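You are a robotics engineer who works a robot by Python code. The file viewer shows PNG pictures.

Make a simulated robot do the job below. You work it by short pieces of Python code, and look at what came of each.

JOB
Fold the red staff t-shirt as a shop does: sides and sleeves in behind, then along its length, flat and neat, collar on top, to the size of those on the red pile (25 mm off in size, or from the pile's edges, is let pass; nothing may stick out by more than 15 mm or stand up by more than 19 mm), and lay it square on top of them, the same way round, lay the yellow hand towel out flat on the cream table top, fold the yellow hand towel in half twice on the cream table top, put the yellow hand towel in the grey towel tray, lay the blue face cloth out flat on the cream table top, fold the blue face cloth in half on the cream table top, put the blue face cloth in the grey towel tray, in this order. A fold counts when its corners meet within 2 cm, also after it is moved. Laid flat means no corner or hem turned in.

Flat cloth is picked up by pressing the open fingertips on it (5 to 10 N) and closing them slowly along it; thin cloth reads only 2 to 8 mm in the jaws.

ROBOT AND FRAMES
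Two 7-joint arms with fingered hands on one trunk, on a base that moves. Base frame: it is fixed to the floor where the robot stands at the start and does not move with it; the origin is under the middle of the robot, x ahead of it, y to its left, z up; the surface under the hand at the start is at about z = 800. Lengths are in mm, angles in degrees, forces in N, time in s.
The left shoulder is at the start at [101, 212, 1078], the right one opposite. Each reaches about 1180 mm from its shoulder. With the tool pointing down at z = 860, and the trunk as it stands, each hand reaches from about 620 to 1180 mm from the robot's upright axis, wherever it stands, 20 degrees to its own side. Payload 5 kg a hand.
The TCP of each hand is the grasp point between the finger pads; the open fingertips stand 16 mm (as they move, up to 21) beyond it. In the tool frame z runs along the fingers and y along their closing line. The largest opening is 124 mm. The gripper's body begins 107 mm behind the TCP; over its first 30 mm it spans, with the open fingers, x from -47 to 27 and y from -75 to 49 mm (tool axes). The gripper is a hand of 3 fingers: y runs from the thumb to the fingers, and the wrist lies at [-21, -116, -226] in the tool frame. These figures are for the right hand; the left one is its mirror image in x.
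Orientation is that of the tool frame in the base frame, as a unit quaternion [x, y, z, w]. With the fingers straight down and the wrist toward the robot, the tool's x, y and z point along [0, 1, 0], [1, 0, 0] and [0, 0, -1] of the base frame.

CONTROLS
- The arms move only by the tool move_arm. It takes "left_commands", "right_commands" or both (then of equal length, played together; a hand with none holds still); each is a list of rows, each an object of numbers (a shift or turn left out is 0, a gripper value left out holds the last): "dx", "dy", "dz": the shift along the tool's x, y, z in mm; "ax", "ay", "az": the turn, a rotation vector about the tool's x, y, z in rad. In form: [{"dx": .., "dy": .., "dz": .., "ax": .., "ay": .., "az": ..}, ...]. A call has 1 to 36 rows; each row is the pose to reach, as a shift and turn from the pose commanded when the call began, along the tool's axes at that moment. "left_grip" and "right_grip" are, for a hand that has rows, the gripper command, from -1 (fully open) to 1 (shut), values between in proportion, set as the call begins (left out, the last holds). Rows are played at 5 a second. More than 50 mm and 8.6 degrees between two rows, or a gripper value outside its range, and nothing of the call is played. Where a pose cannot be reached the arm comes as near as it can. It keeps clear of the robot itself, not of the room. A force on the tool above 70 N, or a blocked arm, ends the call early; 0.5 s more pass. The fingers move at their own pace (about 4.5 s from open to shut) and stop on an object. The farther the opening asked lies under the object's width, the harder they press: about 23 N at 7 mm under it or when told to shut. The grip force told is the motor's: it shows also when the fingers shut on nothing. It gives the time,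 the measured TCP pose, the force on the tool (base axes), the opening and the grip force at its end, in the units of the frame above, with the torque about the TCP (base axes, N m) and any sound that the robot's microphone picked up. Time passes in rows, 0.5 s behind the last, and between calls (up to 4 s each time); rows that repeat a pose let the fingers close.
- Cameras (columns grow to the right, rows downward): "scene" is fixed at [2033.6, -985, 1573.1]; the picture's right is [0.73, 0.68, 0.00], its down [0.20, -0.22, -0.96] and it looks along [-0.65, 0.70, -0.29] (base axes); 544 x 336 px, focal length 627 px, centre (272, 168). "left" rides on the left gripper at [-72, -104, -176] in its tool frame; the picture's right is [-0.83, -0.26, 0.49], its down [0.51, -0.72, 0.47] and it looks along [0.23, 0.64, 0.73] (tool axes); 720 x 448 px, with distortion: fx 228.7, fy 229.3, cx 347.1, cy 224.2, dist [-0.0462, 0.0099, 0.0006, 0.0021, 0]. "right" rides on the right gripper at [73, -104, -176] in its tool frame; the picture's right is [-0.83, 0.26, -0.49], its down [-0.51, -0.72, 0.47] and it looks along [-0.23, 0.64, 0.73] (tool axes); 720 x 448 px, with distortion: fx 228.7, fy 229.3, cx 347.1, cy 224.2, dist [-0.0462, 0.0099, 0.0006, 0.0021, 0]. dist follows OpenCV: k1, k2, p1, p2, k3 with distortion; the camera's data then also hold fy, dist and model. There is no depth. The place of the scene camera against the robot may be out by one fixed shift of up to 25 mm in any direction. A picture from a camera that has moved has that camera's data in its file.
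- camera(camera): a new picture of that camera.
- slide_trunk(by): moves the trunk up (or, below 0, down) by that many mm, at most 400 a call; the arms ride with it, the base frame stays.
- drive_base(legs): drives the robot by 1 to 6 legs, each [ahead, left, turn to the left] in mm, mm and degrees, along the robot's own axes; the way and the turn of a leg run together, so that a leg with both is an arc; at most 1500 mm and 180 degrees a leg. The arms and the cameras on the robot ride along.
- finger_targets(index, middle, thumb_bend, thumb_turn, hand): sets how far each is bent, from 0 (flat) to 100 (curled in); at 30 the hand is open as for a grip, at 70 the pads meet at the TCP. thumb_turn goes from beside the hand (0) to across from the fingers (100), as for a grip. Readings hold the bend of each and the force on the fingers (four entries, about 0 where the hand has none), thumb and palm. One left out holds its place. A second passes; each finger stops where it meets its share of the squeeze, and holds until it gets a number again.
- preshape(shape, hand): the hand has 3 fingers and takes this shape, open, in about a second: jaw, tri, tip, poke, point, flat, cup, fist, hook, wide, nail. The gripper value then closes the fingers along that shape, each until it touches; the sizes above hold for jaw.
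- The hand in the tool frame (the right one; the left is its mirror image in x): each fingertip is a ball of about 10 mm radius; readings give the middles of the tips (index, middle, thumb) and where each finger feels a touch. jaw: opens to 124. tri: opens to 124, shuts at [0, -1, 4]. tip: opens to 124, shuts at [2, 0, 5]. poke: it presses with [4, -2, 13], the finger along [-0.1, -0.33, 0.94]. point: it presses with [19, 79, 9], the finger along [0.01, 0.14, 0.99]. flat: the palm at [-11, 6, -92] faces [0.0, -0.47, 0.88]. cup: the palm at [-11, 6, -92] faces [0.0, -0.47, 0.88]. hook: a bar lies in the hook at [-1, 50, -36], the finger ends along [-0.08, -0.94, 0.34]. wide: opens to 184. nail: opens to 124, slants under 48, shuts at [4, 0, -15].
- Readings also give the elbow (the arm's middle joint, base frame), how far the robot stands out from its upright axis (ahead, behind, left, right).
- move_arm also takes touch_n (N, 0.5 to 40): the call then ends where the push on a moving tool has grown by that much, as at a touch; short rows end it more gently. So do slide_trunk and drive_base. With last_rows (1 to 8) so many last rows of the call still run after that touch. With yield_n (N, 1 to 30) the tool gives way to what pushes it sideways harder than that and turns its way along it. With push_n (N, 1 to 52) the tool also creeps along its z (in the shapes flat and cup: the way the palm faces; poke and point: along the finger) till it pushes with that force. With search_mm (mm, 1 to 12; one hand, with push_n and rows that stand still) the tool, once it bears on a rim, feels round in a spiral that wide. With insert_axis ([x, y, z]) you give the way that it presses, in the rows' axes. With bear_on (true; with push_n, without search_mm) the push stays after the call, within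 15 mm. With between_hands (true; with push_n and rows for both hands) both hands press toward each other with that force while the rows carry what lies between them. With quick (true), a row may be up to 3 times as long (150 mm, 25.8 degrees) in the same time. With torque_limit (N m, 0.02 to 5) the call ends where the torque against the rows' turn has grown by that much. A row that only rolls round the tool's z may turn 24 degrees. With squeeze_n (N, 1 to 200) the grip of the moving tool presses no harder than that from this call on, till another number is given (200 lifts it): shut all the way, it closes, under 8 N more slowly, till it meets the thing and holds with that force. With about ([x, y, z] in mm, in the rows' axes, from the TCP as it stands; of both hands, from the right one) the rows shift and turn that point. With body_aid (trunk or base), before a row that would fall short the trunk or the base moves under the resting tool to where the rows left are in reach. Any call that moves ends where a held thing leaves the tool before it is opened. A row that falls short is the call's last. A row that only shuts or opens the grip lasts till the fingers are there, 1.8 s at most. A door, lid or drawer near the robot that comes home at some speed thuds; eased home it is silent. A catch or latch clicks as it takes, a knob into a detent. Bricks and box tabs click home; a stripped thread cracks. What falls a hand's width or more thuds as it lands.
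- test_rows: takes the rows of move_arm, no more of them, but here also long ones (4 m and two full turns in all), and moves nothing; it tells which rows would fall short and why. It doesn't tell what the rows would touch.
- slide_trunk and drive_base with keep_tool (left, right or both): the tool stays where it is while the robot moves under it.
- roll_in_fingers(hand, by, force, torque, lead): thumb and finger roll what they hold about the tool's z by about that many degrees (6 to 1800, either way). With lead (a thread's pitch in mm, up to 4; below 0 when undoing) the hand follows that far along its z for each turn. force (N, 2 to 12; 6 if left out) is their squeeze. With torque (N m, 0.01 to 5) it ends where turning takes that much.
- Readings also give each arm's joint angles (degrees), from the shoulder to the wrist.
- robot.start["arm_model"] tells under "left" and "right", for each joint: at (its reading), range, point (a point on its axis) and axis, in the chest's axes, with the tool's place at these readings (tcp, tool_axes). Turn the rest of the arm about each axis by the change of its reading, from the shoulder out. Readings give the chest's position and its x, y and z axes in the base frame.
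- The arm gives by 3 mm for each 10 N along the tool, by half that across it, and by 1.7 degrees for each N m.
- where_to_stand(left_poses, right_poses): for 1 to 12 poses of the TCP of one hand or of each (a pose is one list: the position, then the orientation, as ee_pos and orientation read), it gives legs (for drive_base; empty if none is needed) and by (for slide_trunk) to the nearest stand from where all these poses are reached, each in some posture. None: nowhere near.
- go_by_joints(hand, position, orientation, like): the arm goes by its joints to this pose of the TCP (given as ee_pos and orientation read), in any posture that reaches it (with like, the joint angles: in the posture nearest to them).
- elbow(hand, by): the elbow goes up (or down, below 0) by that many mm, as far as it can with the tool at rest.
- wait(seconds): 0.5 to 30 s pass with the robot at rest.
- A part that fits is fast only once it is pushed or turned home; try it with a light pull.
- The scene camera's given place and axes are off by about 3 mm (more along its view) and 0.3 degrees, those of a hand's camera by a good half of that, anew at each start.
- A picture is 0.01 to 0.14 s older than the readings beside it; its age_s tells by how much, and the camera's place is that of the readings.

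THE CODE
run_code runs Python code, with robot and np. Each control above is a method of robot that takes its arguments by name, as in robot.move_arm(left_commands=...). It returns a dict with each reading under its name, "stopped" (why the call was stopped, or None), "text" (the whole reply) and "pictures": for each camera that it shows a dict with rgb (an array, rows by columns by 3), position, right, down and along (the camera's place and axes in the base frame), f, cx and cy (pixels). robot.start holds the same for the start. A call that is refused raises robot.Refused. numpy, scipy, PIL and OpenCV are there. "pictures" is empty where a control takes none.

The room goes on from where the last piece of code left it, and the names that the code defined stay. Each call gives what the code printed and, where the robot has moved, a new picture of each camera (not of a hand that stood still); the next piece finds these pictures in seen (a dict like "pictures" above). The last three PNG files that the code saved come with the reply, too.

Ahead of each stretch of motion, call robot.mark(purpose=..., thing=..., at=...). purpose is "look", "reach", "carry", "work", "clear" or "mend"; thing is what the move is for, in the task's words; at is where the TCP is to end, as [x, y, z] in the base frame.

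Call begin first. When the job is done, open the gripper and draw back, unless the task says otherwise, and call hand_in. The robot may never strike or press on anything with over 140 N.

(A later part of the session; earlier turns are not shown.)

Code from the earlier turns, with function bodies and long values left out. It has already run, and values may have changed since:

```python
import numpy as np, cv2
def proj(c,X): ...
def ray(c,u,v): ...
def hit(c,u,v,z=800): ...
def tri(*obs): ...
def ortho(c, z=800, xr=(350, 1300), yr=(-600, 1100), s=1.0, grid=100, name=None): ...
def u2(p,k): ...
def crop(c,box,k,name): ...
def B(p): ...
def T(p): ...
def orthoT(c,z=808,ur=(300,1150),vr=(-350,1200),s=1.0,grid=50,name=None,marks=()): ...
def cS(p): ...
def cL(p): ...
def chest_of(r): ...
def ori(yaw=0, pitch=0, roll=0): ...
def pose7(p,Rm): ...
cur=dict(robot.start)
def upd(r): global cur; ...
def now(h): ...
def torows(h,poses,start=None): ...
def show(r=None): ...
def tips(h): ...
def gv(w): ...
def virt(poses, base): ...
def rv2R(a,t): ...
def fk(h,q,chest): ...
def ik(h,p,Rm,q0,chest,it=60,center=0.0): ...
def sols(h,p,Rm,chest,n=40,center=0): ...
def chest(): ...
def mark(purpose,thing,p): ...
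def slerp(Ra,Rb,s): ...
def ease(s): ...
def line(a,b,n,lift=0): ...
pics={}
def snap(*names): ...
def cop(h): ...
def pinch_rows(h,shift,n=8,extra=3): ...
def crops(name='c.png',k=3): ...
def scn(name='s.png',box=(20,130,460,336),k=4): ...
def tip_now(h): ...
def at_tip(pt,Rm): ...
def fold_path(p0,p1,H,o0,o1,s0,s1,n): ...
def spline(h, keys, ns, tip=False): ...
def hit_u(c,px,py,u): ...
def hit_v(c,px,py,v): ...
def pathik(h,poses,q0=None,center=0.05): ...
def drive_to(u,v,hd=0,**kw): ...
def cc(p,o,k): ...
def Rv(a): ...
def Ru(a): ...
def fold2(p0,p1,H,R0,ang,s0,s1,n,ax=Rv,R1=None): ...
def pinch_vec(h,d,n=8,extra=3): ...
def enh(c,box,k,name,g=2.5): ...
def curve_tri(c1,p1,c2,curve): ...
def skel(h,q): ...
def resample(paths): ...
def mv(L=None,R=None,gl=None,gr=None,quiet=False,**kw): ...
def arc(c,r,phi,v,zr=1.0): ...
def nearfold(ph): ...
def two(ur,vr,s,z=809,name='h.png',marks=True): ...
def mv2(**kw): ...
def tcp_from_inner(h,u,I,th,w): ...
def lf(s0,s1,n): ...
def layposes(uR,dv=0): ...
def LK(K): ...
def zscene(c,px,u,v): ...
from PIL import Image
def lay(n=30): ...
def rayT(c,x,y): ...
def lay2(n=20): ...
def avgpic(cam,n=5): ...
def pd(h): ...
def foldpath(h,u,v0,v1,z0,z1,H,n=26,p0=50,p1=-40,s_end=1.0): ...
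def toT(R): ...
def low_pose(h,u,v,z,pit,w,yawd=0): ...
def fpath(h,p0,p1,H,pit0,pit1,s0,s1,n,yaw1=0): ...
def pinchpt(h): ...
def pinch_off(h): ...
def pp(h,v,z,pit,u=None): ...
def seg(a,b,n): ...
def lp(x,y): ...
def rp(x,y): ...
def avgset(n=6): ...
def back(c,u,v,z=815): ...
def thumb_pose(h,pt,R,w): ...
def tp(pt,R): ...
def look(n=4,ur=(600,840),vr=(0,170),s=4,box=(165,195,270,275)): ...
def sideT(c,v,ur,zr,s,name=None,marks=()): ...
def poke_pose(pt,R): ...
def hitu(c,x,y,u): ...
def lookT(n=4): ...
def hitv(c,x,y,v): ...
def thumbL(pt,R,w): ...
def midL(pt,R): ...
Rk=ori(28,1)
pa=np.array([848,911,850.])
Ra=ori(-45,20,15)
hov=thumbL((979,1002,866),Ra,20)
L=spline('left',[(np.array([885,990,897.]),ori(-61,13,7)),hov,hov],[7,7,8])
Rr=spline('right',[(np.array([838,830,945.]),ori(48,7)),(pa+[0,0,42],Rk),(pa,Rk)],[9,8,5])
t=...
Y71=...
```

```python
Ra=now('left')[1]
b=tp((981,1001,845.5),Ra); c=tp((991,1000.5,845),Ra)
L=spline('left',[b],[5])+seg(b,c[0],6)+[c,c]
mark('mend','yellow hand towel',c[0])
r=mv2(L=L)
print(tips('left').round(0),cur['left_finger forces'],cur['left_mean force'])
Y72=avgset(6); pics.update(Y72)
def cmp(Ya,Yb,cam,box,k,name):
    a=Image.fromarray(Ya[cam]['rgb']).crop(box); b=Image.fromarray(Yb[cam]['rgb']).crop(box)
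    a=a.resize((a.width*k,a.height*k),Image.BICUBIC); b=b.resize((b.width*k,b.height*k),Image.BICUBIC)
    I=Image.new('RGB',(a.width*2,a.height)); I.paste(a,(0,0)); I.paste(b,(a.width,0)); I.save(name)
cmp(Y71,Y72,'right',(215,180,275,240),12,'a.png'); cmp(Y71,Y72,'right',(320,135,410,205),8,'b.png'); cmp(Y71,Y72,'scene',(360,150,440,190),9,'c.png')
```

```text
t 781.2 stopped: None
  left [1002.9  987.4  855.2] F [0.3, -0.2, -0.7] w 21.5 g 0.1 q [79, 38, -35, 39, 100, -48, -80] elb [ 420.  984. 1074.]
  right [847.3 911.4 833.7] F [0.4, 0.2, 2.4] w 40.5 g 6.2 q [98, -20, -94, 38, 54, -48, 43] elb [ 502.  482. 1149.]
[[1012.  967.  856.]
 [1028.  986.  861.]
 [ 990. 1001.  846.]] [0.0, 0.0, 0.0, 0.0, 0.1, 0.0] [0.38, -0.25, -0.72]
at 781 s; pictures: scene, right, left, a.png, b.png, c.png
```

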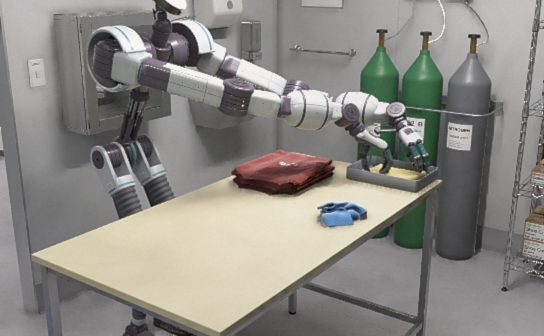

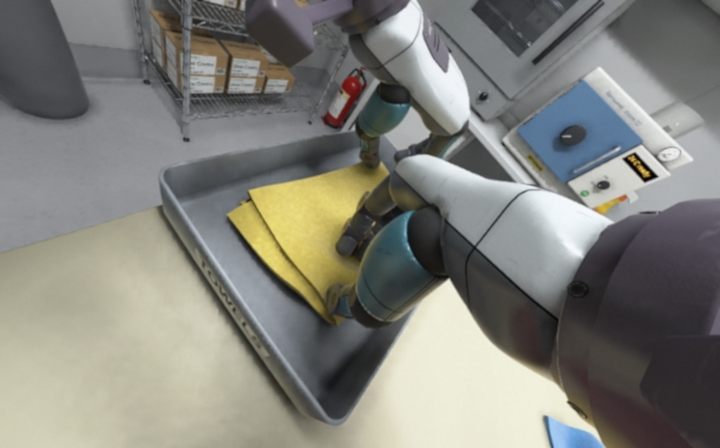

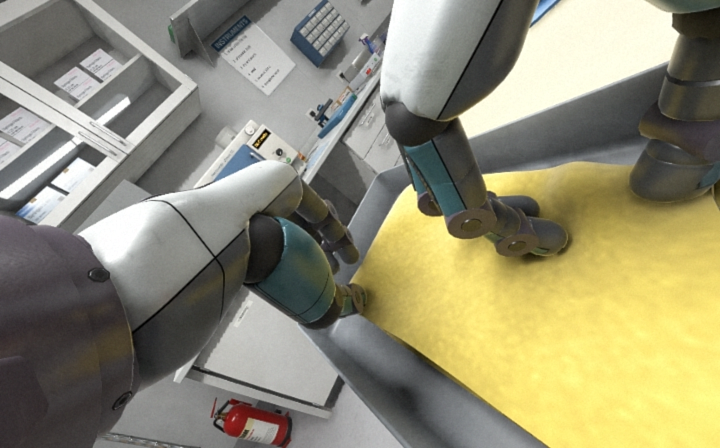

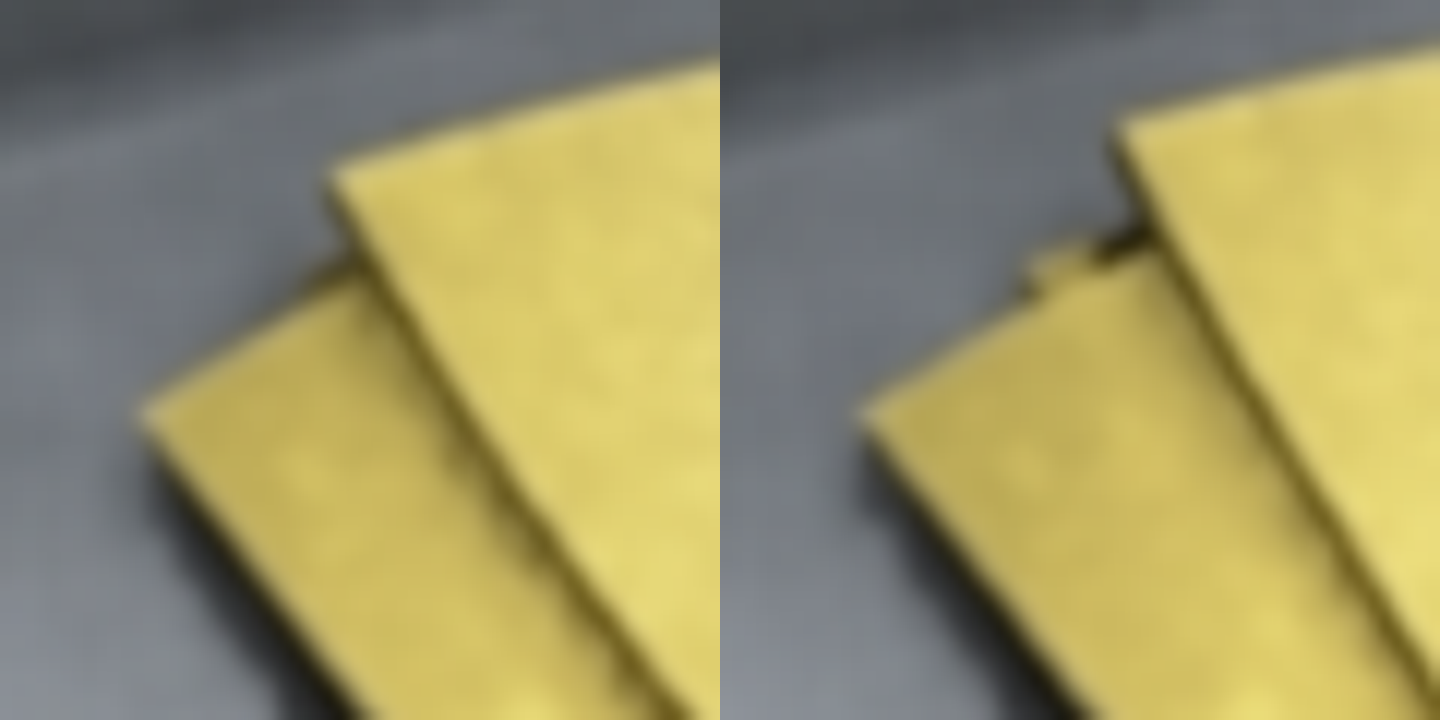

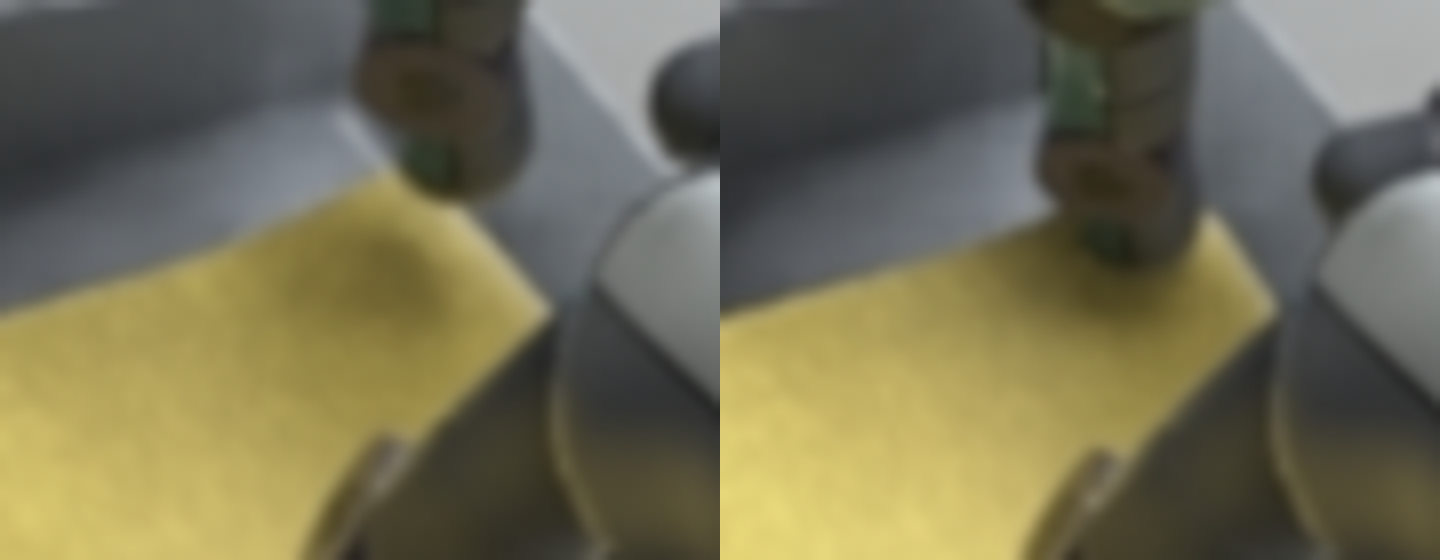

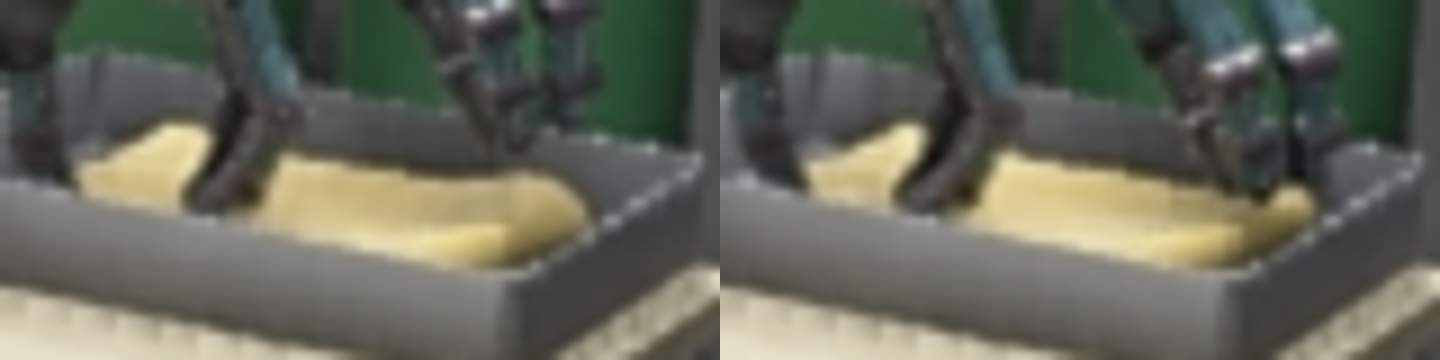

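```python
r=upd(robot.camera(camera='right'))
print(tips('right').round(0),cur['right_bend'],cur['right_contact_force'],cur['right_gripper_width'],cur['right_grip_force'])
a=orthoT(Y71['right'],822,(770,1040),(850,1060),3.4); b=orthoT(Y72['right'],822,(770,1040),(850,1060),3.4)
I=Image.new('RGB',(a.width*2,a.height)); I.paste(a,(0,0)); I.paste(b,(a.width,0)); I.save('h.png')
print(T(Y72['right']['position']).round(0))
```

```text
[[867. 933. 830.]
 [881. 912. 830.]
 [824. 899. 830.]] [59.0, 57.0, 58.0, 100.0] [0.4, 0.2, 2.4] 40.5 6.2
[ 719.  925. 1008.]
at 781 s; pictures: h.png
```

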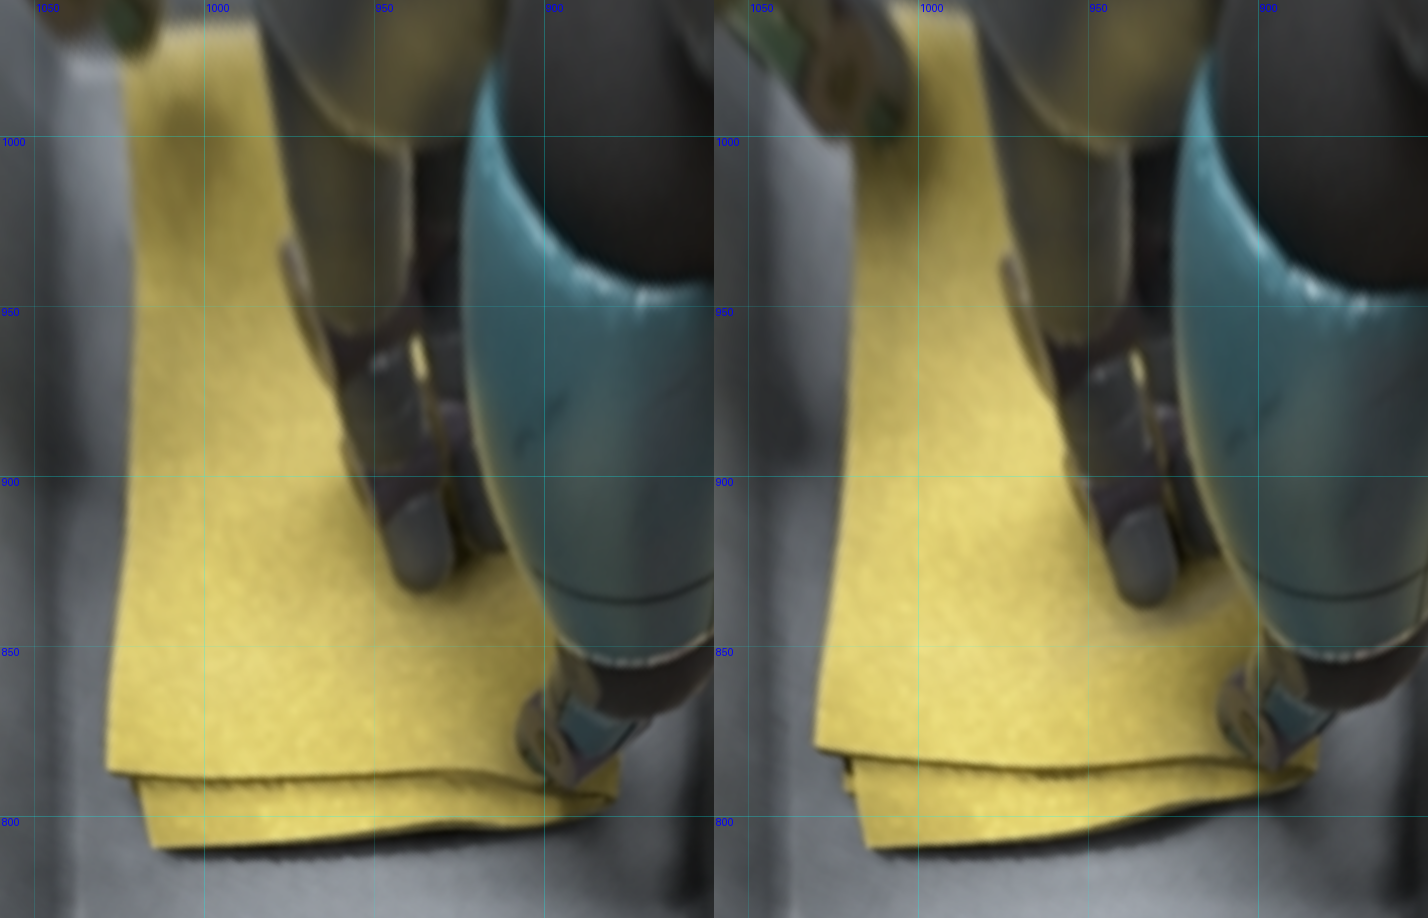

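```python
Ra=now('left')[1]
a0=tp((984,1001,847),Ra); a=tp((966,1003,856),Ra); b=tp((947,1006,835),Ra); c=tp((930,1006,835),Ra)
L=spline('left',[a0,a,b],[3,3,5])+seg(b,c[0],7)+[c,c]
t=robot.test_rows(left_commands=torows('left',L))['text']; print(t[:100])
if t.startswith('every'):
    mark('mend','yellow hand towel',c[0])
    r=mv2(L=L)
    print(tips('left').round(0),cur['left_finger forces'],cur['left_mean force'],tips('right').round(0))
    Y73=avgset(6); pics.update(Y73)
    cmp(Y71,Y73,'right',(215,180,275,240),12,'a.png'); cmp(Y71,Y73,'scene',(360,150,440,190),9,'c.png')
    a=orthoT(Y71['right'],822,(770,1040),(850,1060),3.4); b=orthoT(Y73['right'],822,(770,1040),(850,1060),3.4)
    I=Image.new('RGB',(a.width*2,a.height)); I.paste(a,(0,0)); I.paste(b,(a.width,0)); I.save('h.png')
```

```text
every row is in reach
left fingertips at the last pose, as now bent (base frame): [[823.0, 1084.0, 8
t 785.9 stopped: None
  left [943.5 992.2 844.6] F [1.2, -0.3, 0.0] w 22.4 g 0.0 q [69, 46, -35, 56, 101, -44, -72] elb [ 350. 1037. 1050.]
  right [847.4 911.2 833.6] F [0.3, 0.3, 3.2] w 33.4 g 0.7 q [98, -20, -94, 38, 54, -48, 43] elb [ 503.  482. 1149.]
[[ 953.  972.  845.]
 [ 968.  990.  851.]
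 [ 931. 1006.  835.]] [0.1, 0.0, 0.1, 0.0, 0.0, 0.0] [0.97, -0.28, -0.15] [[865. 930. 829.]
 [879. 911. 830.]
 [824. 899. 830.]]
at 786 s; pictures: scene, right, left, a.png, c.png, h.png
```

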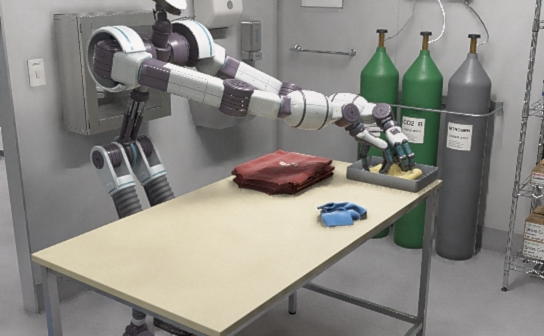

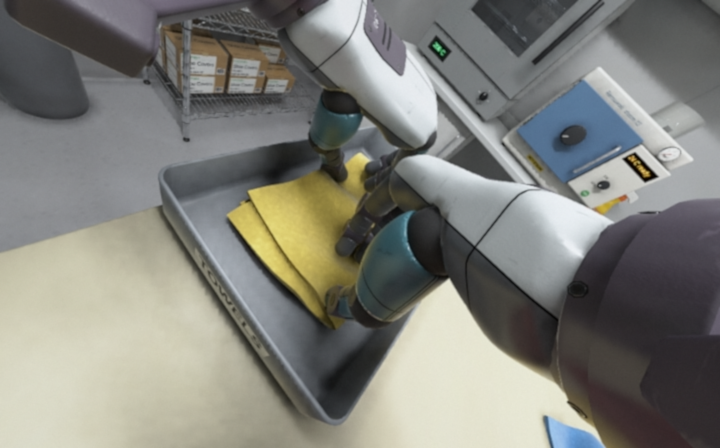

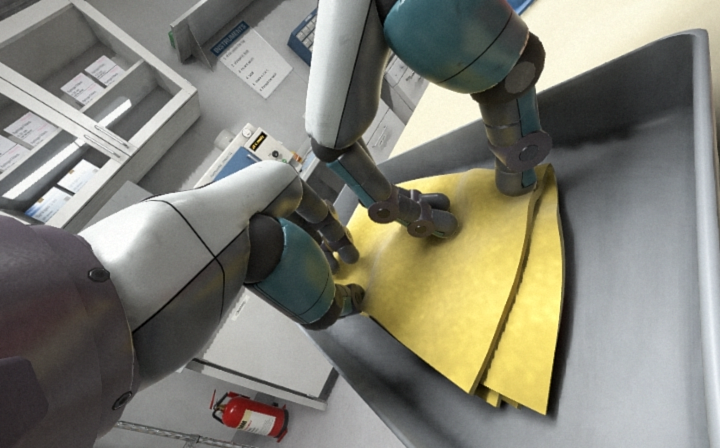

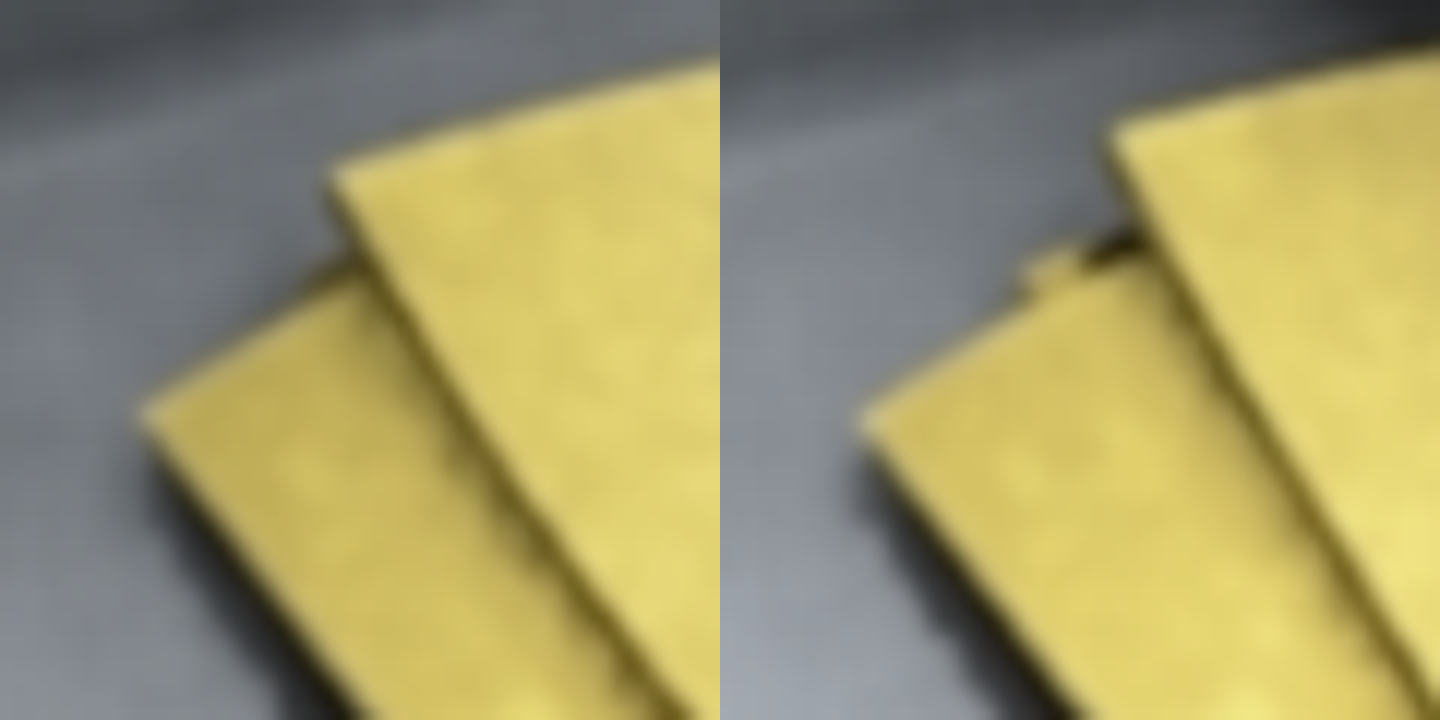

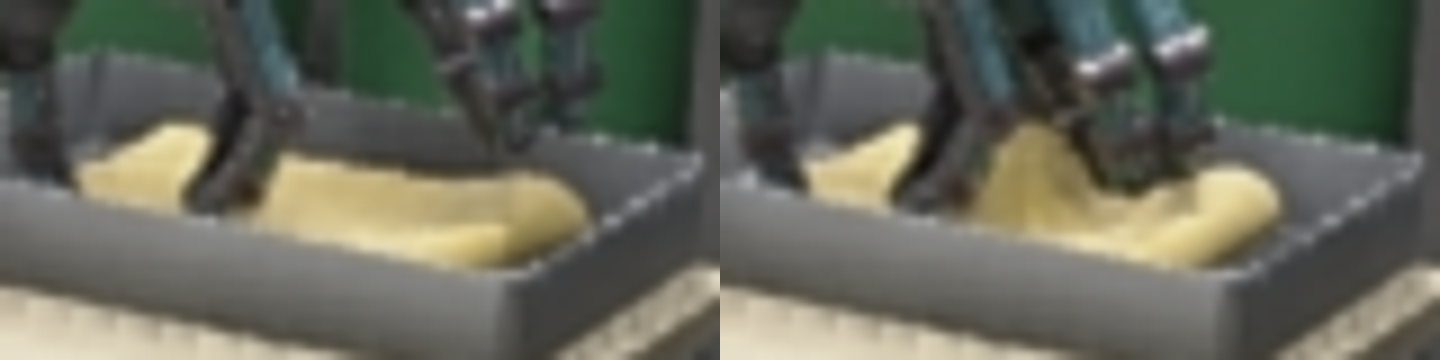

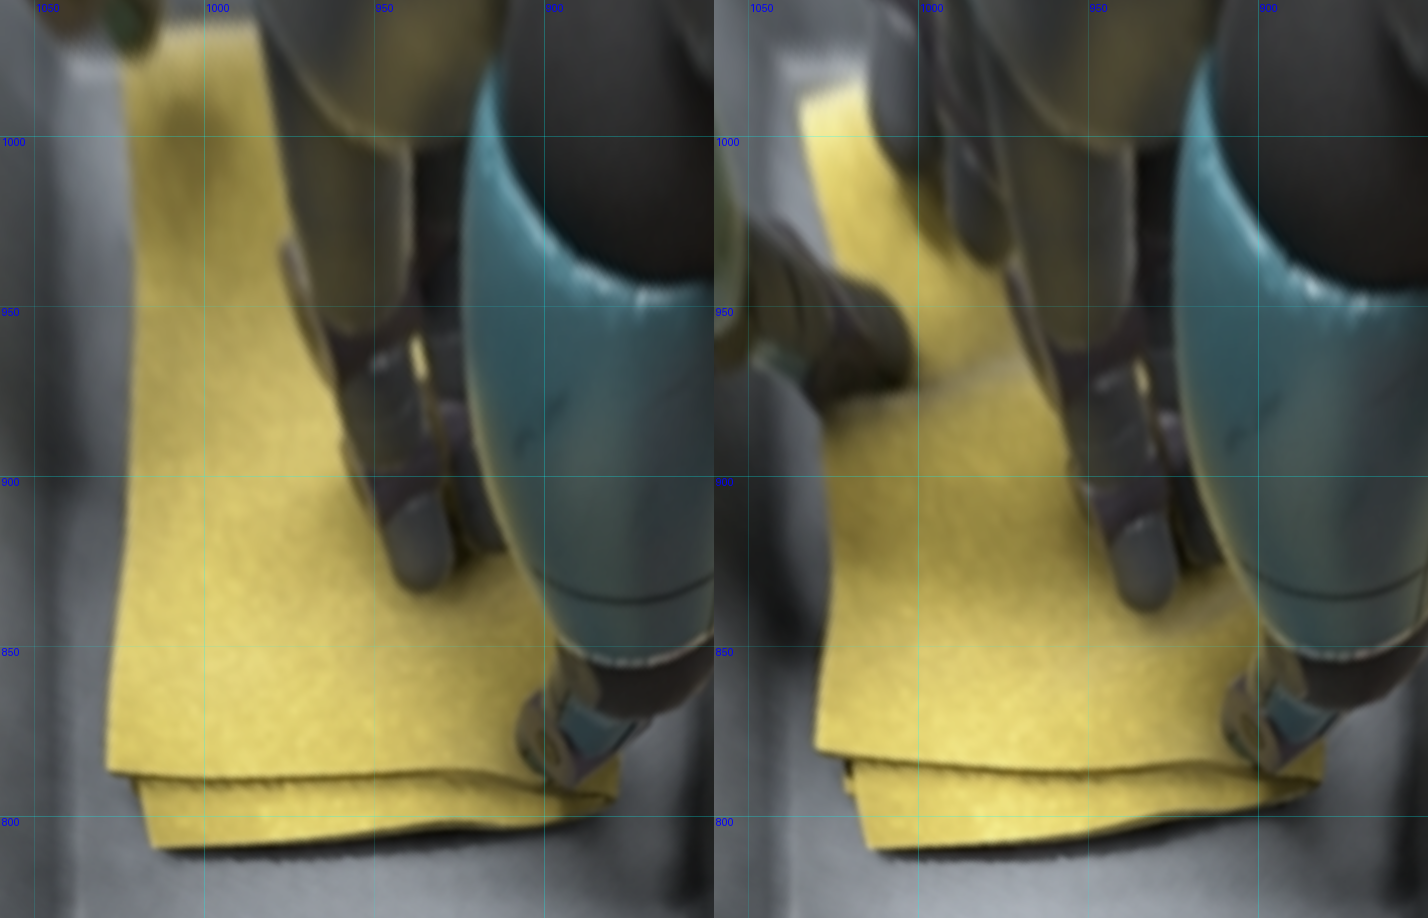

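```python
pL,RL=now('left')
for yaw,pit,rol in ((-12,14,-25),(-20,14,-20),(-12,14,25)):
    Rb=ori(yaw,pit,rol); print(toT(Rb)[:,2].round(2))
    a=tp((929,1008,862),RL); m=tp((885,1014,872),ori(-30,17,rol/4)); b=tp((846,1012,852),Rb)
    L=spline('left',[a,m,b],[4,6,6])
    p,R=tp((828,1012,838),Rb); print((p+toT(R)@np.array([-72,-104,-176])).round(0))
    t=robot.test_rows(left_commands=torows('left',L+[tp((828,1012,838),Rb)]))['text']; print(t[:200])
```

```text
[ 0.13 -0.46 -0.88]
[ 706. 1049. 1005.]
every row is in reach
left fingertips at the last pose, as now bent (base frame): [[732.0, 1096.0, 849.0], [737.0, 1118.0, 839.0], [694.0, 1108.0, 837.0]]
[ 0.1  -0.4  -0.91]
[ 706. 1049. 1005.]
every row is in reach
left fingertips at the last pose, as now bent (base frame): [[730.0, 1090.0, 848.0], [738.0, 1113.0, 840.0], [694.0, 1108.0, 837.0]]
[ 0.3   0.37 -0.88]
[689. 898. 945.]
left hand would fall short: row 17 (row 17: the arm would meet the other arm; short by 25.0 mm and 2.0 degrees; the last pose is in reach with the trunk moved by -50.0 mm; with body_aid the robot look
at 786 s; pictures: scene
```

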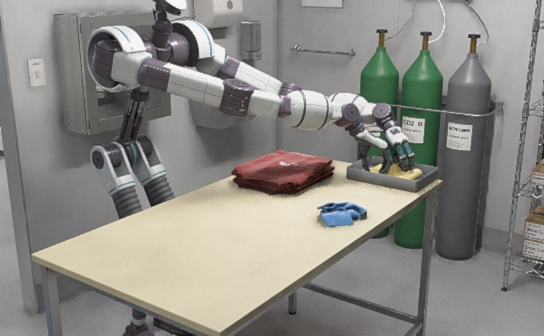

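```python
Rb=ori(-20,24,-18)
a=tp((929,1008,864),RL); m=tp((885,1014,876),ori(-32,22,-2)); b=tp((842,1013,852),Rb)
L=spline('left',[a,m,b],[4,6,6])
t=robot.test_rows(left_commands=torows('left',L+[tp((828,1012,838),Rb)]))['text']; print(t[:200])
if t.startswith('every'):
    mark('mend','yellow hand towel',b[0])
    r=mv2(L=L+[b,b])
    print(tips('left').round(0),cur['left_mean force'],tips('right').round(0))
    Y74=avgset(6); pics.update(Y74)
    crop(Y74['left'],(200,200,480,420),4,'a.png'); cmp(Y71,Y74,'scene',(360,150,440,190),9,'c.png')
    cmp(Y73,Y74,'right',(215,130,400,340),4,'b.png')
```

```text
every row is in reach
left fingertips at the last pose, as now bent (base frame): [[727.0, 1091.0, 854.0], [737.0, 1113.0, 847.0], [694.0, 1108.0, 837.0]]
t 789.7 stopped: None
  left [ 858.2 1007.3  862.6] F [-0.3, 0.2, -1.3] w 20.1 g 0.0 q [58, 54, -28, 64, 114, -47, -48] elb [ 277. 1082. 1048.]
  right [847.3 911.3 833.7] F [0.4, 0.0, 3.1] w 33.4 g 1.1 q [98, -20, -94, 38, 54, -48, 43] elb [ 502.  482. 1149.]
[[ 872.  991.  869.]
 [ 883. 1012.  862.]
 [ 841. 1012.  851.]] [-0.42, -0.15, -1.21] [[865. 930. 829.]
 [879. 911. 830.]
 [824. 899. 830.]]
at 790 s; pictures: scene, left, a.png, c.png, b.png
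```

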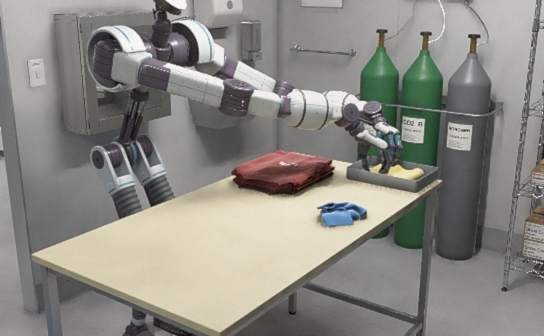

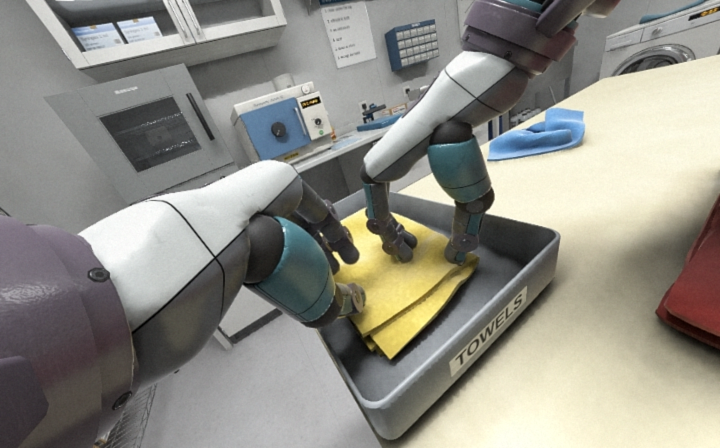

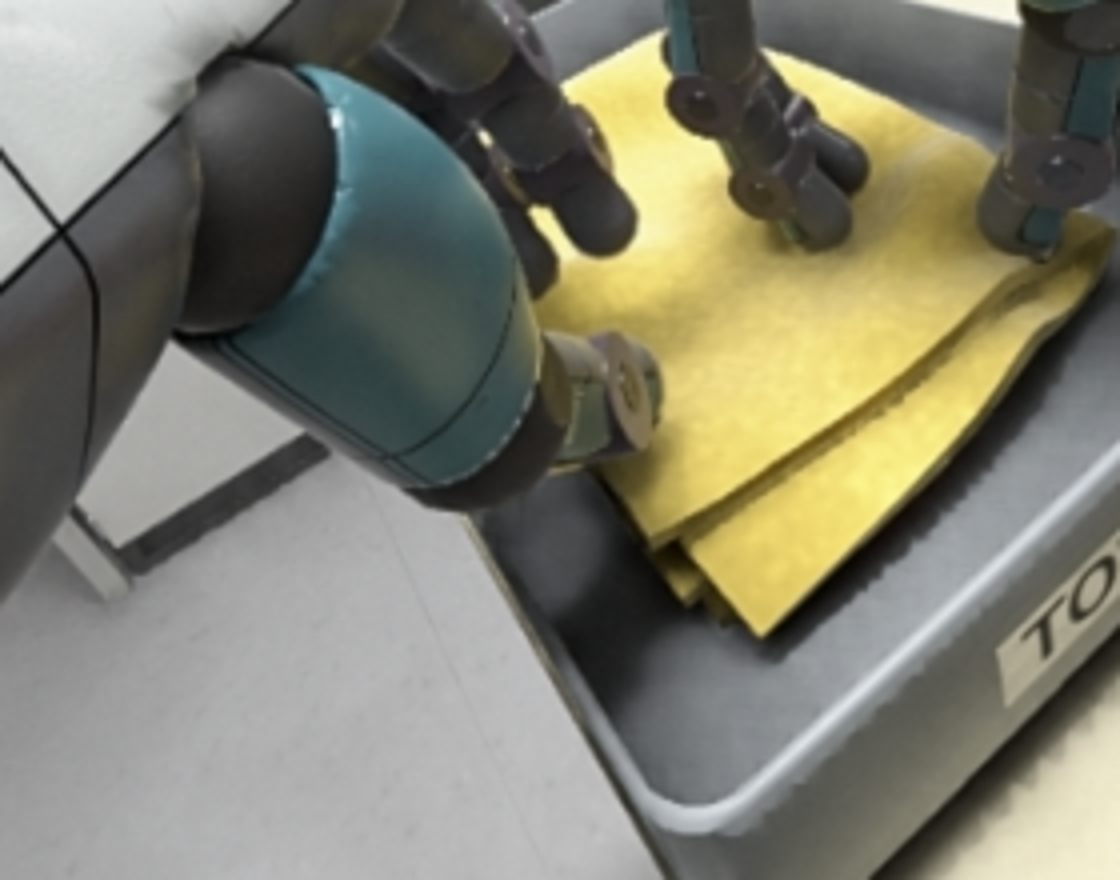

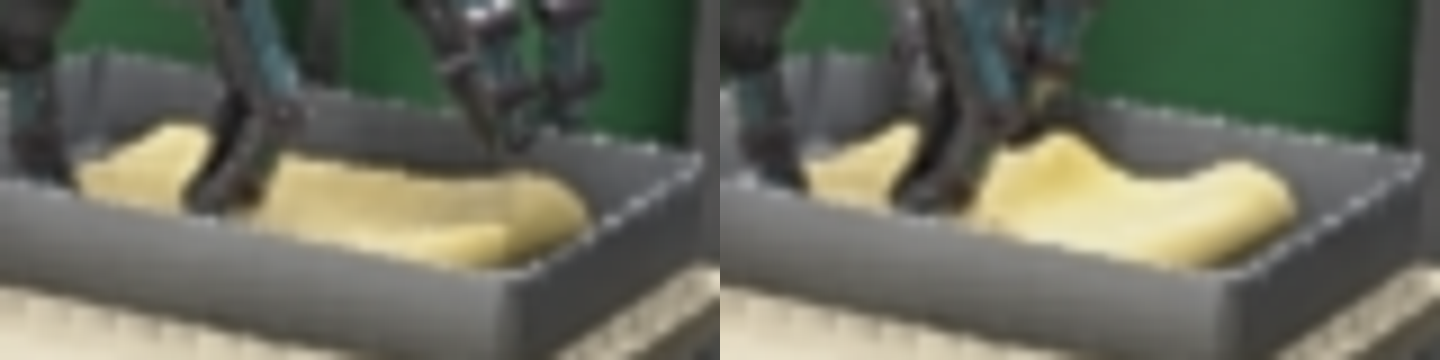

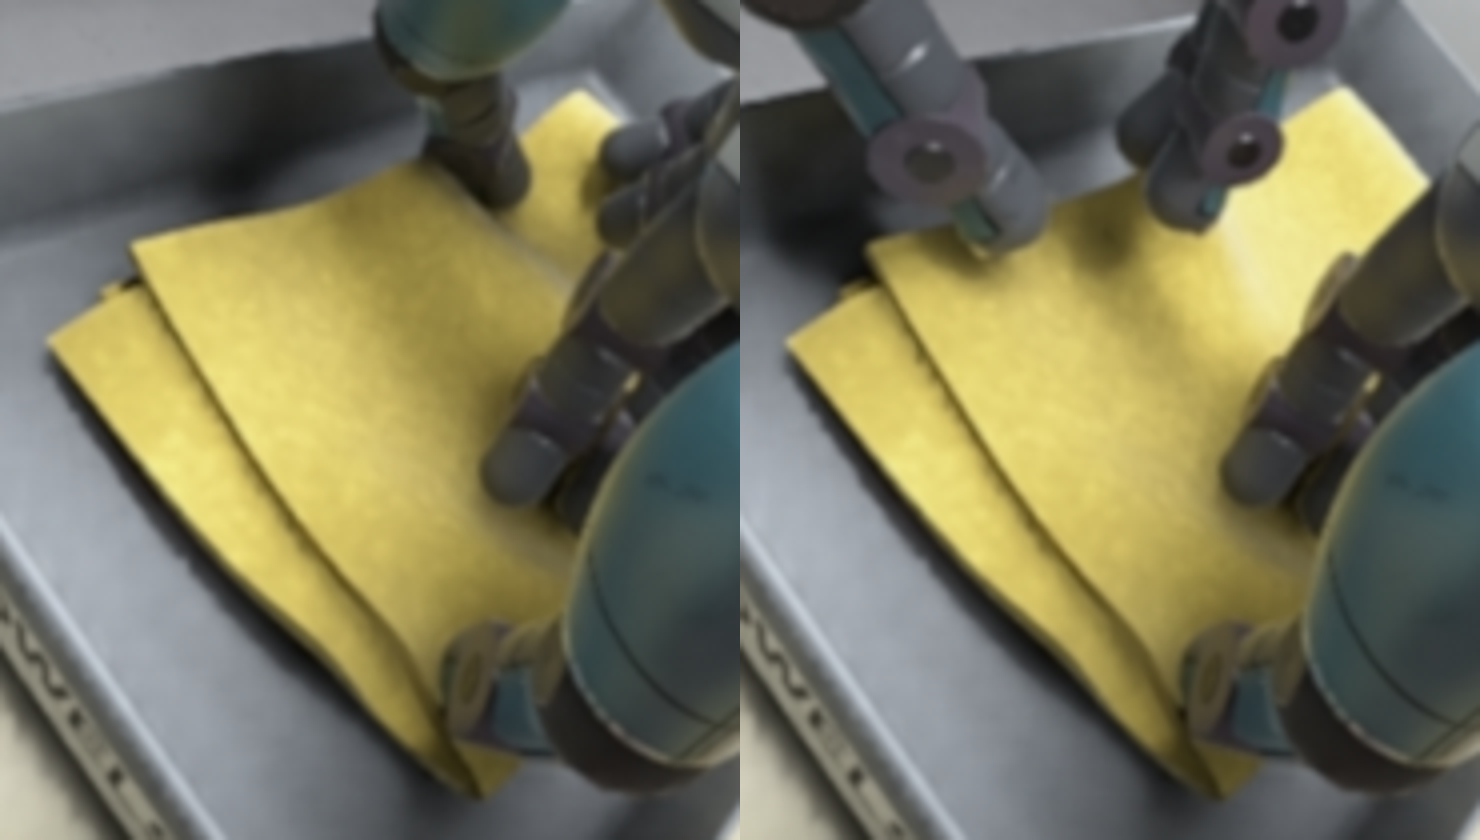

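```python
Rb=now('left')[1]
b=tp((846,1013,839),Rb); c=tp((830,1013,839),Rb)
L=spline('left',[b],[4])+seg(b,c[0],7)+[c,c]
mark('mend','yellow hand towel',c[0])
r=mv2(L=L)
print(tips('left').round(0),cur['left_mean force'])
Y75=avgset(6); pics.update(Y75)
cmp(Y74,Y75,'left',(330,300,410,375),9,'a.png'); cmp(Y74,Y75,'scene',(360,150,440,190),9,'c.png')
cmp(Y71,Y75,'right',(215,180,275,240),12,'b.png')
```

```text
t 792.3 stopped: None
  left [ 848.2 1009.5  850.7] F [0.0, 0.0, -1.3] w 20.1 g 0.0 q [56, 54, -28, 65, 116, -46, -50] elb [ 267. 1085. 1046.]
  right [847.4 911.3 833.5] F [0.3, 0.2, 3.3] w 33.2 g 0.3 q [97, -20, -94, 37, 54, -48, 43] elb [ 503.  483. 1150.]
[[ 862.  993.  857.]
 [ 873. 1014.  850.]
 [ 831. 1014.  839.]] [-0.06, -0.07, -1.31]
at 792 s; pictures: scene, left, a.png, c.png, b.png
```

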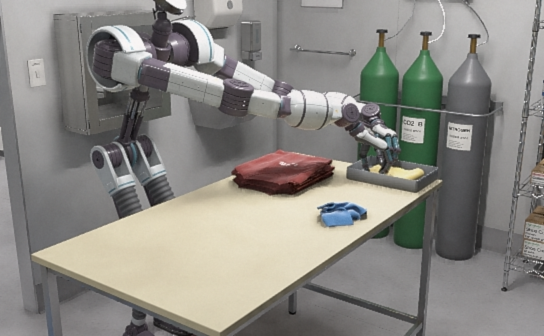

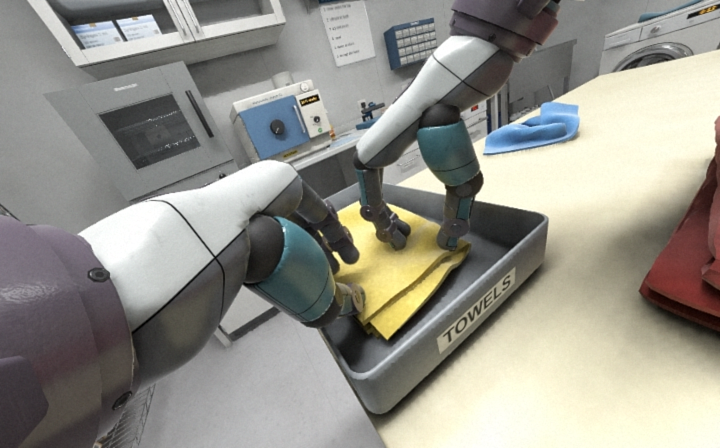

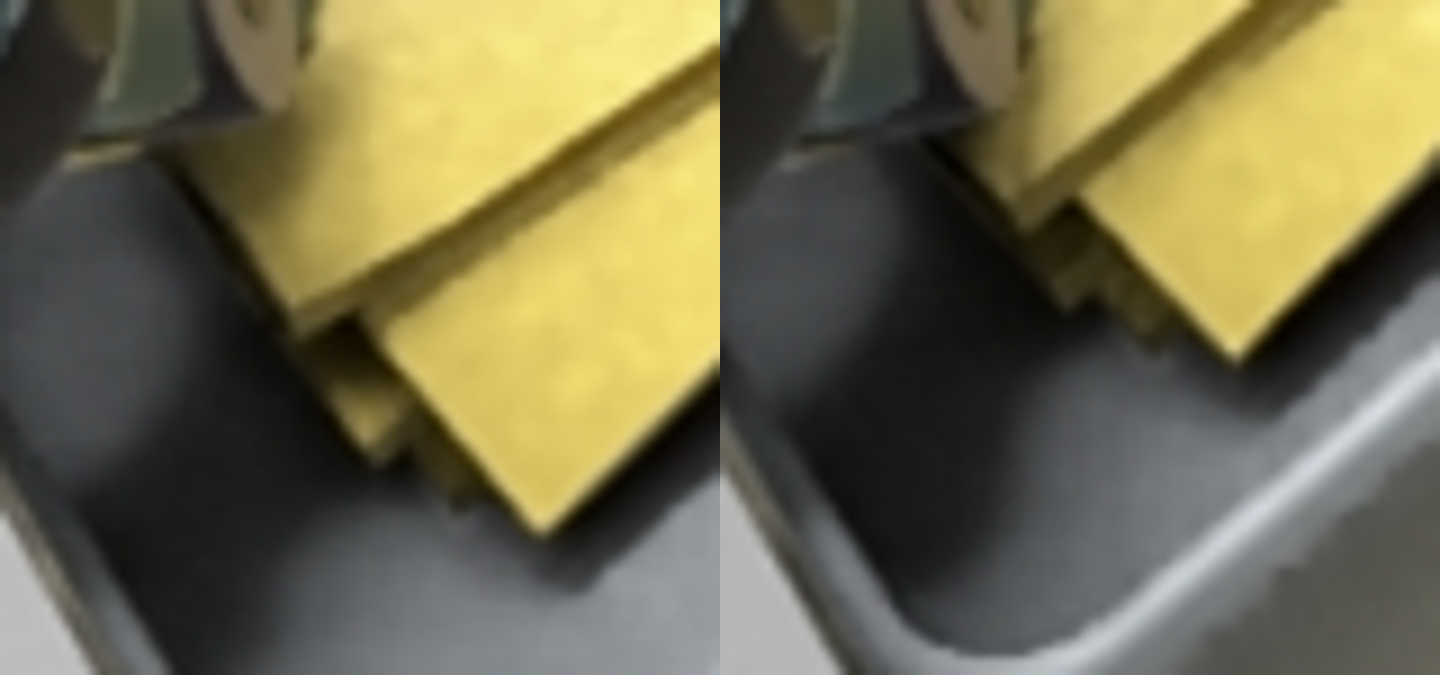

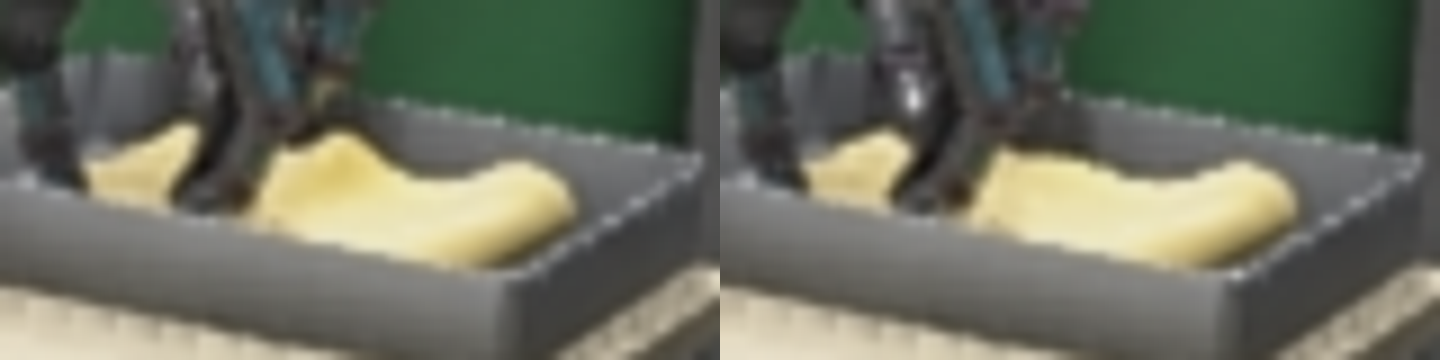

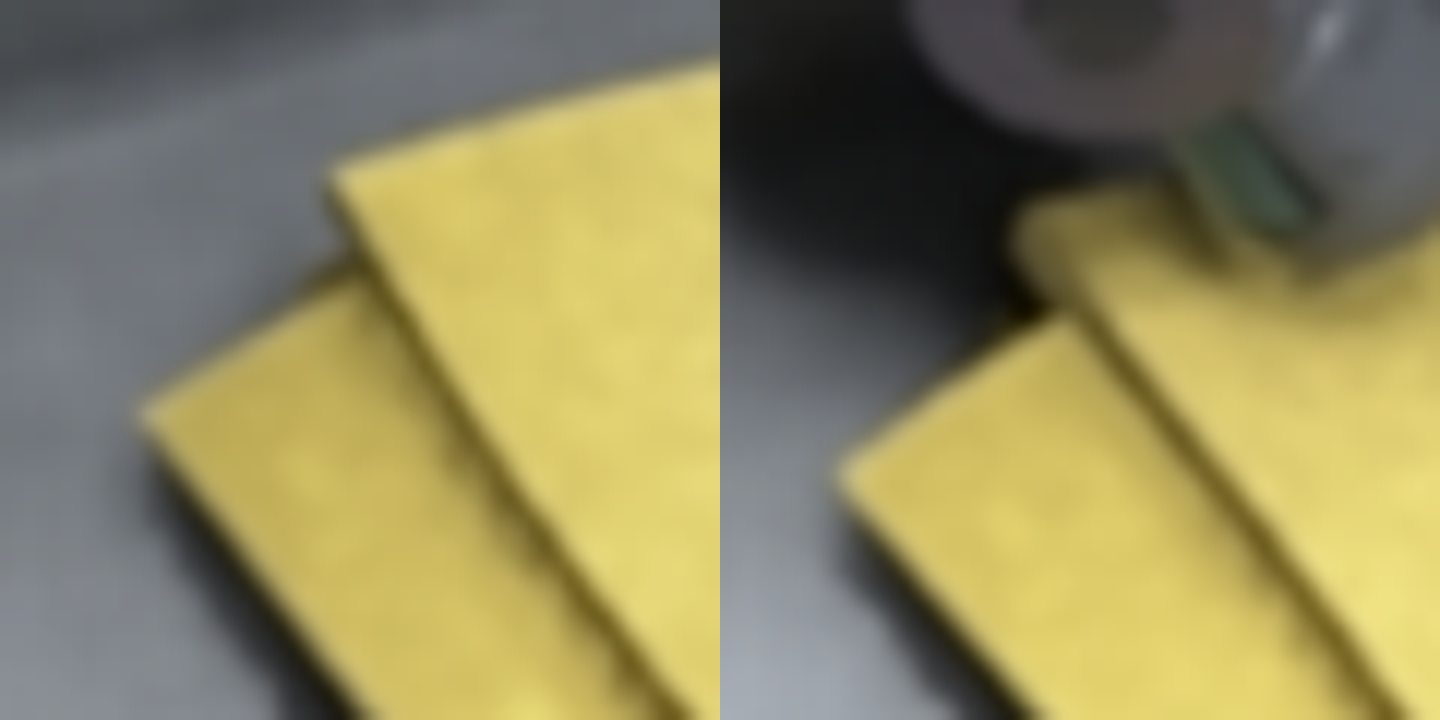

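```python
def meas(cl,cr,pl,pr,zs):
    out={}
    for k in pl:
        if k in pr:
            X,res=tri((cl,*pl[k]),(cr,*pr[k])); z=T(X)[2]; print(k,'tri',T(X).round(1),res,end=' ')
        else: z=zs[k]
        out[k]=T(hit(cl,*pl[k],z)); print(k,out[k].round(1))
    ks=list(out)
    for i in range(len(ks)):
        for j in range(i+1,len(ks)):
            d=out[ks[i]]-out[ks[j]]; print(ks[i],ks[j],'2D %.1f 3D %.1f'%(np.hypot(*d[:2]),np.linalg.norm(d)),end=' | ')
    print(); return out
f=lambda x,y,o=(330,300),k=9:(o[0]+x/k-.5,o[1]+y/k-.5)
g=lambda x,y:f(x,y,(215,180),12)
meas(Y75['left'],Y75['right'],dict(top=f(1022-720,210),sec=f(1236-720,360),third=f(1068-720,300),bot=f(1153-720,345)),dict(top=g(1020-720,212),sec=g(840-720,472)),dict(third=815.5,bot=810.5))
meas(Y74['left'],Y74['right'],dict(top=f(296,312),sec=f(542,536),third=f(374,452),bot=f(455,505)),dict(top=(215+(868-740)/4-.5,130+243/4-.5),sec=(215+(789-740)/4-.5,130+343/4-.5)),dict(third=815.5,bot=810.5))
```

```text
top tri [ 807.5 1023.2  828.8] [np.float64(1.2), np.float64(1.2)] top [ 808.9 1023.5  828.8]
sec tri [ 790.5 1014.7  816.9] [np.float64(1.5), np.float64(1.5)] sec [ 792.2 1015.   816.9]
third [ 808.6 1022.8  815.5]
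bot [ 802.9 1018.4  810.5]
top sec 2D 18.7 3D 22.2 | top third 2D 0.8 3D 13.3 | top bot 2D 7.9 3D 19.9 | sec third 2D 18.1 3D 18.2 | sec bot 2D 11.2 3D 12.9 | third bot 2D 7.2 3D 8.7 | 
top tri [ 815.5 1025.6  832.5] [np.float64(1.5), np.float64(1.5)] top [ 817.4 1025.9  832.5]
sec tri [ 794.8 1017.8  815.4] [np.float64(1.7), np.float64(1.7)] sec [ 796.8 1018.1  815.4]
third [ 813.1 1025.3  815.5]
bot [ 807.1 1021.6  810.5]
top sec 2D 22.0 3D 27.9 | top third 2D 4.3 3D 17.5 | top bot 2D 11.1 3D 24.6 | sec third 2D 17.8 3D 17.8 | sec bot 2D 10.9 3D 12.0 | third bot 2D 7.0 3D 8.6 |
at 792 s; pictures: none, as the robot has not moved
```

```python
Rb=now('left')[1]
b=tp(tips('left')[2],Rb); c=tp((820,1012,838.5),Rb)
L=seg(b,c[0],6)+[c,c]
mark('mend','yellow hand towel',c[0])
r=mv2(L=L)
print(tips('left').round(0),cur['left_mean force'])
Y76=avgset(6); pics.update(Y76)
cmp(Y75,Y76,'left',(330,300,410,375),9,'a.png'); cmp(Y75,Y76,'scene',(360,150,440,190),9,'c.png')
cmp(Y75,Y76,'right',(210,185,270,245),12,'b.png')
```

```text
t 794.0 stopped: None
  left [ 836.4 1007.2  850.4] F [0.2, -0.1, -1.4] w 20.1 g 0.1 q [54, 56, -28, 67, 116, -45, -49] elb [ 254. 1092. 1047.]
  right [847.3 911.3 833.5] F [0.1, 0.0, 3.2] w 33.2 g 1.2 q [97, -20, -94, 37, 54, -48, 43] elb [ 503.  483. 1150.]
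[[ 850.  991.  857.]
 [ 862. 1012.  850.]
 [ 819. 1012.  839.]] [0.14, -0.11, -1.29]
at 794 s; pictures: scene, left, a.png, c.png, b.png
```

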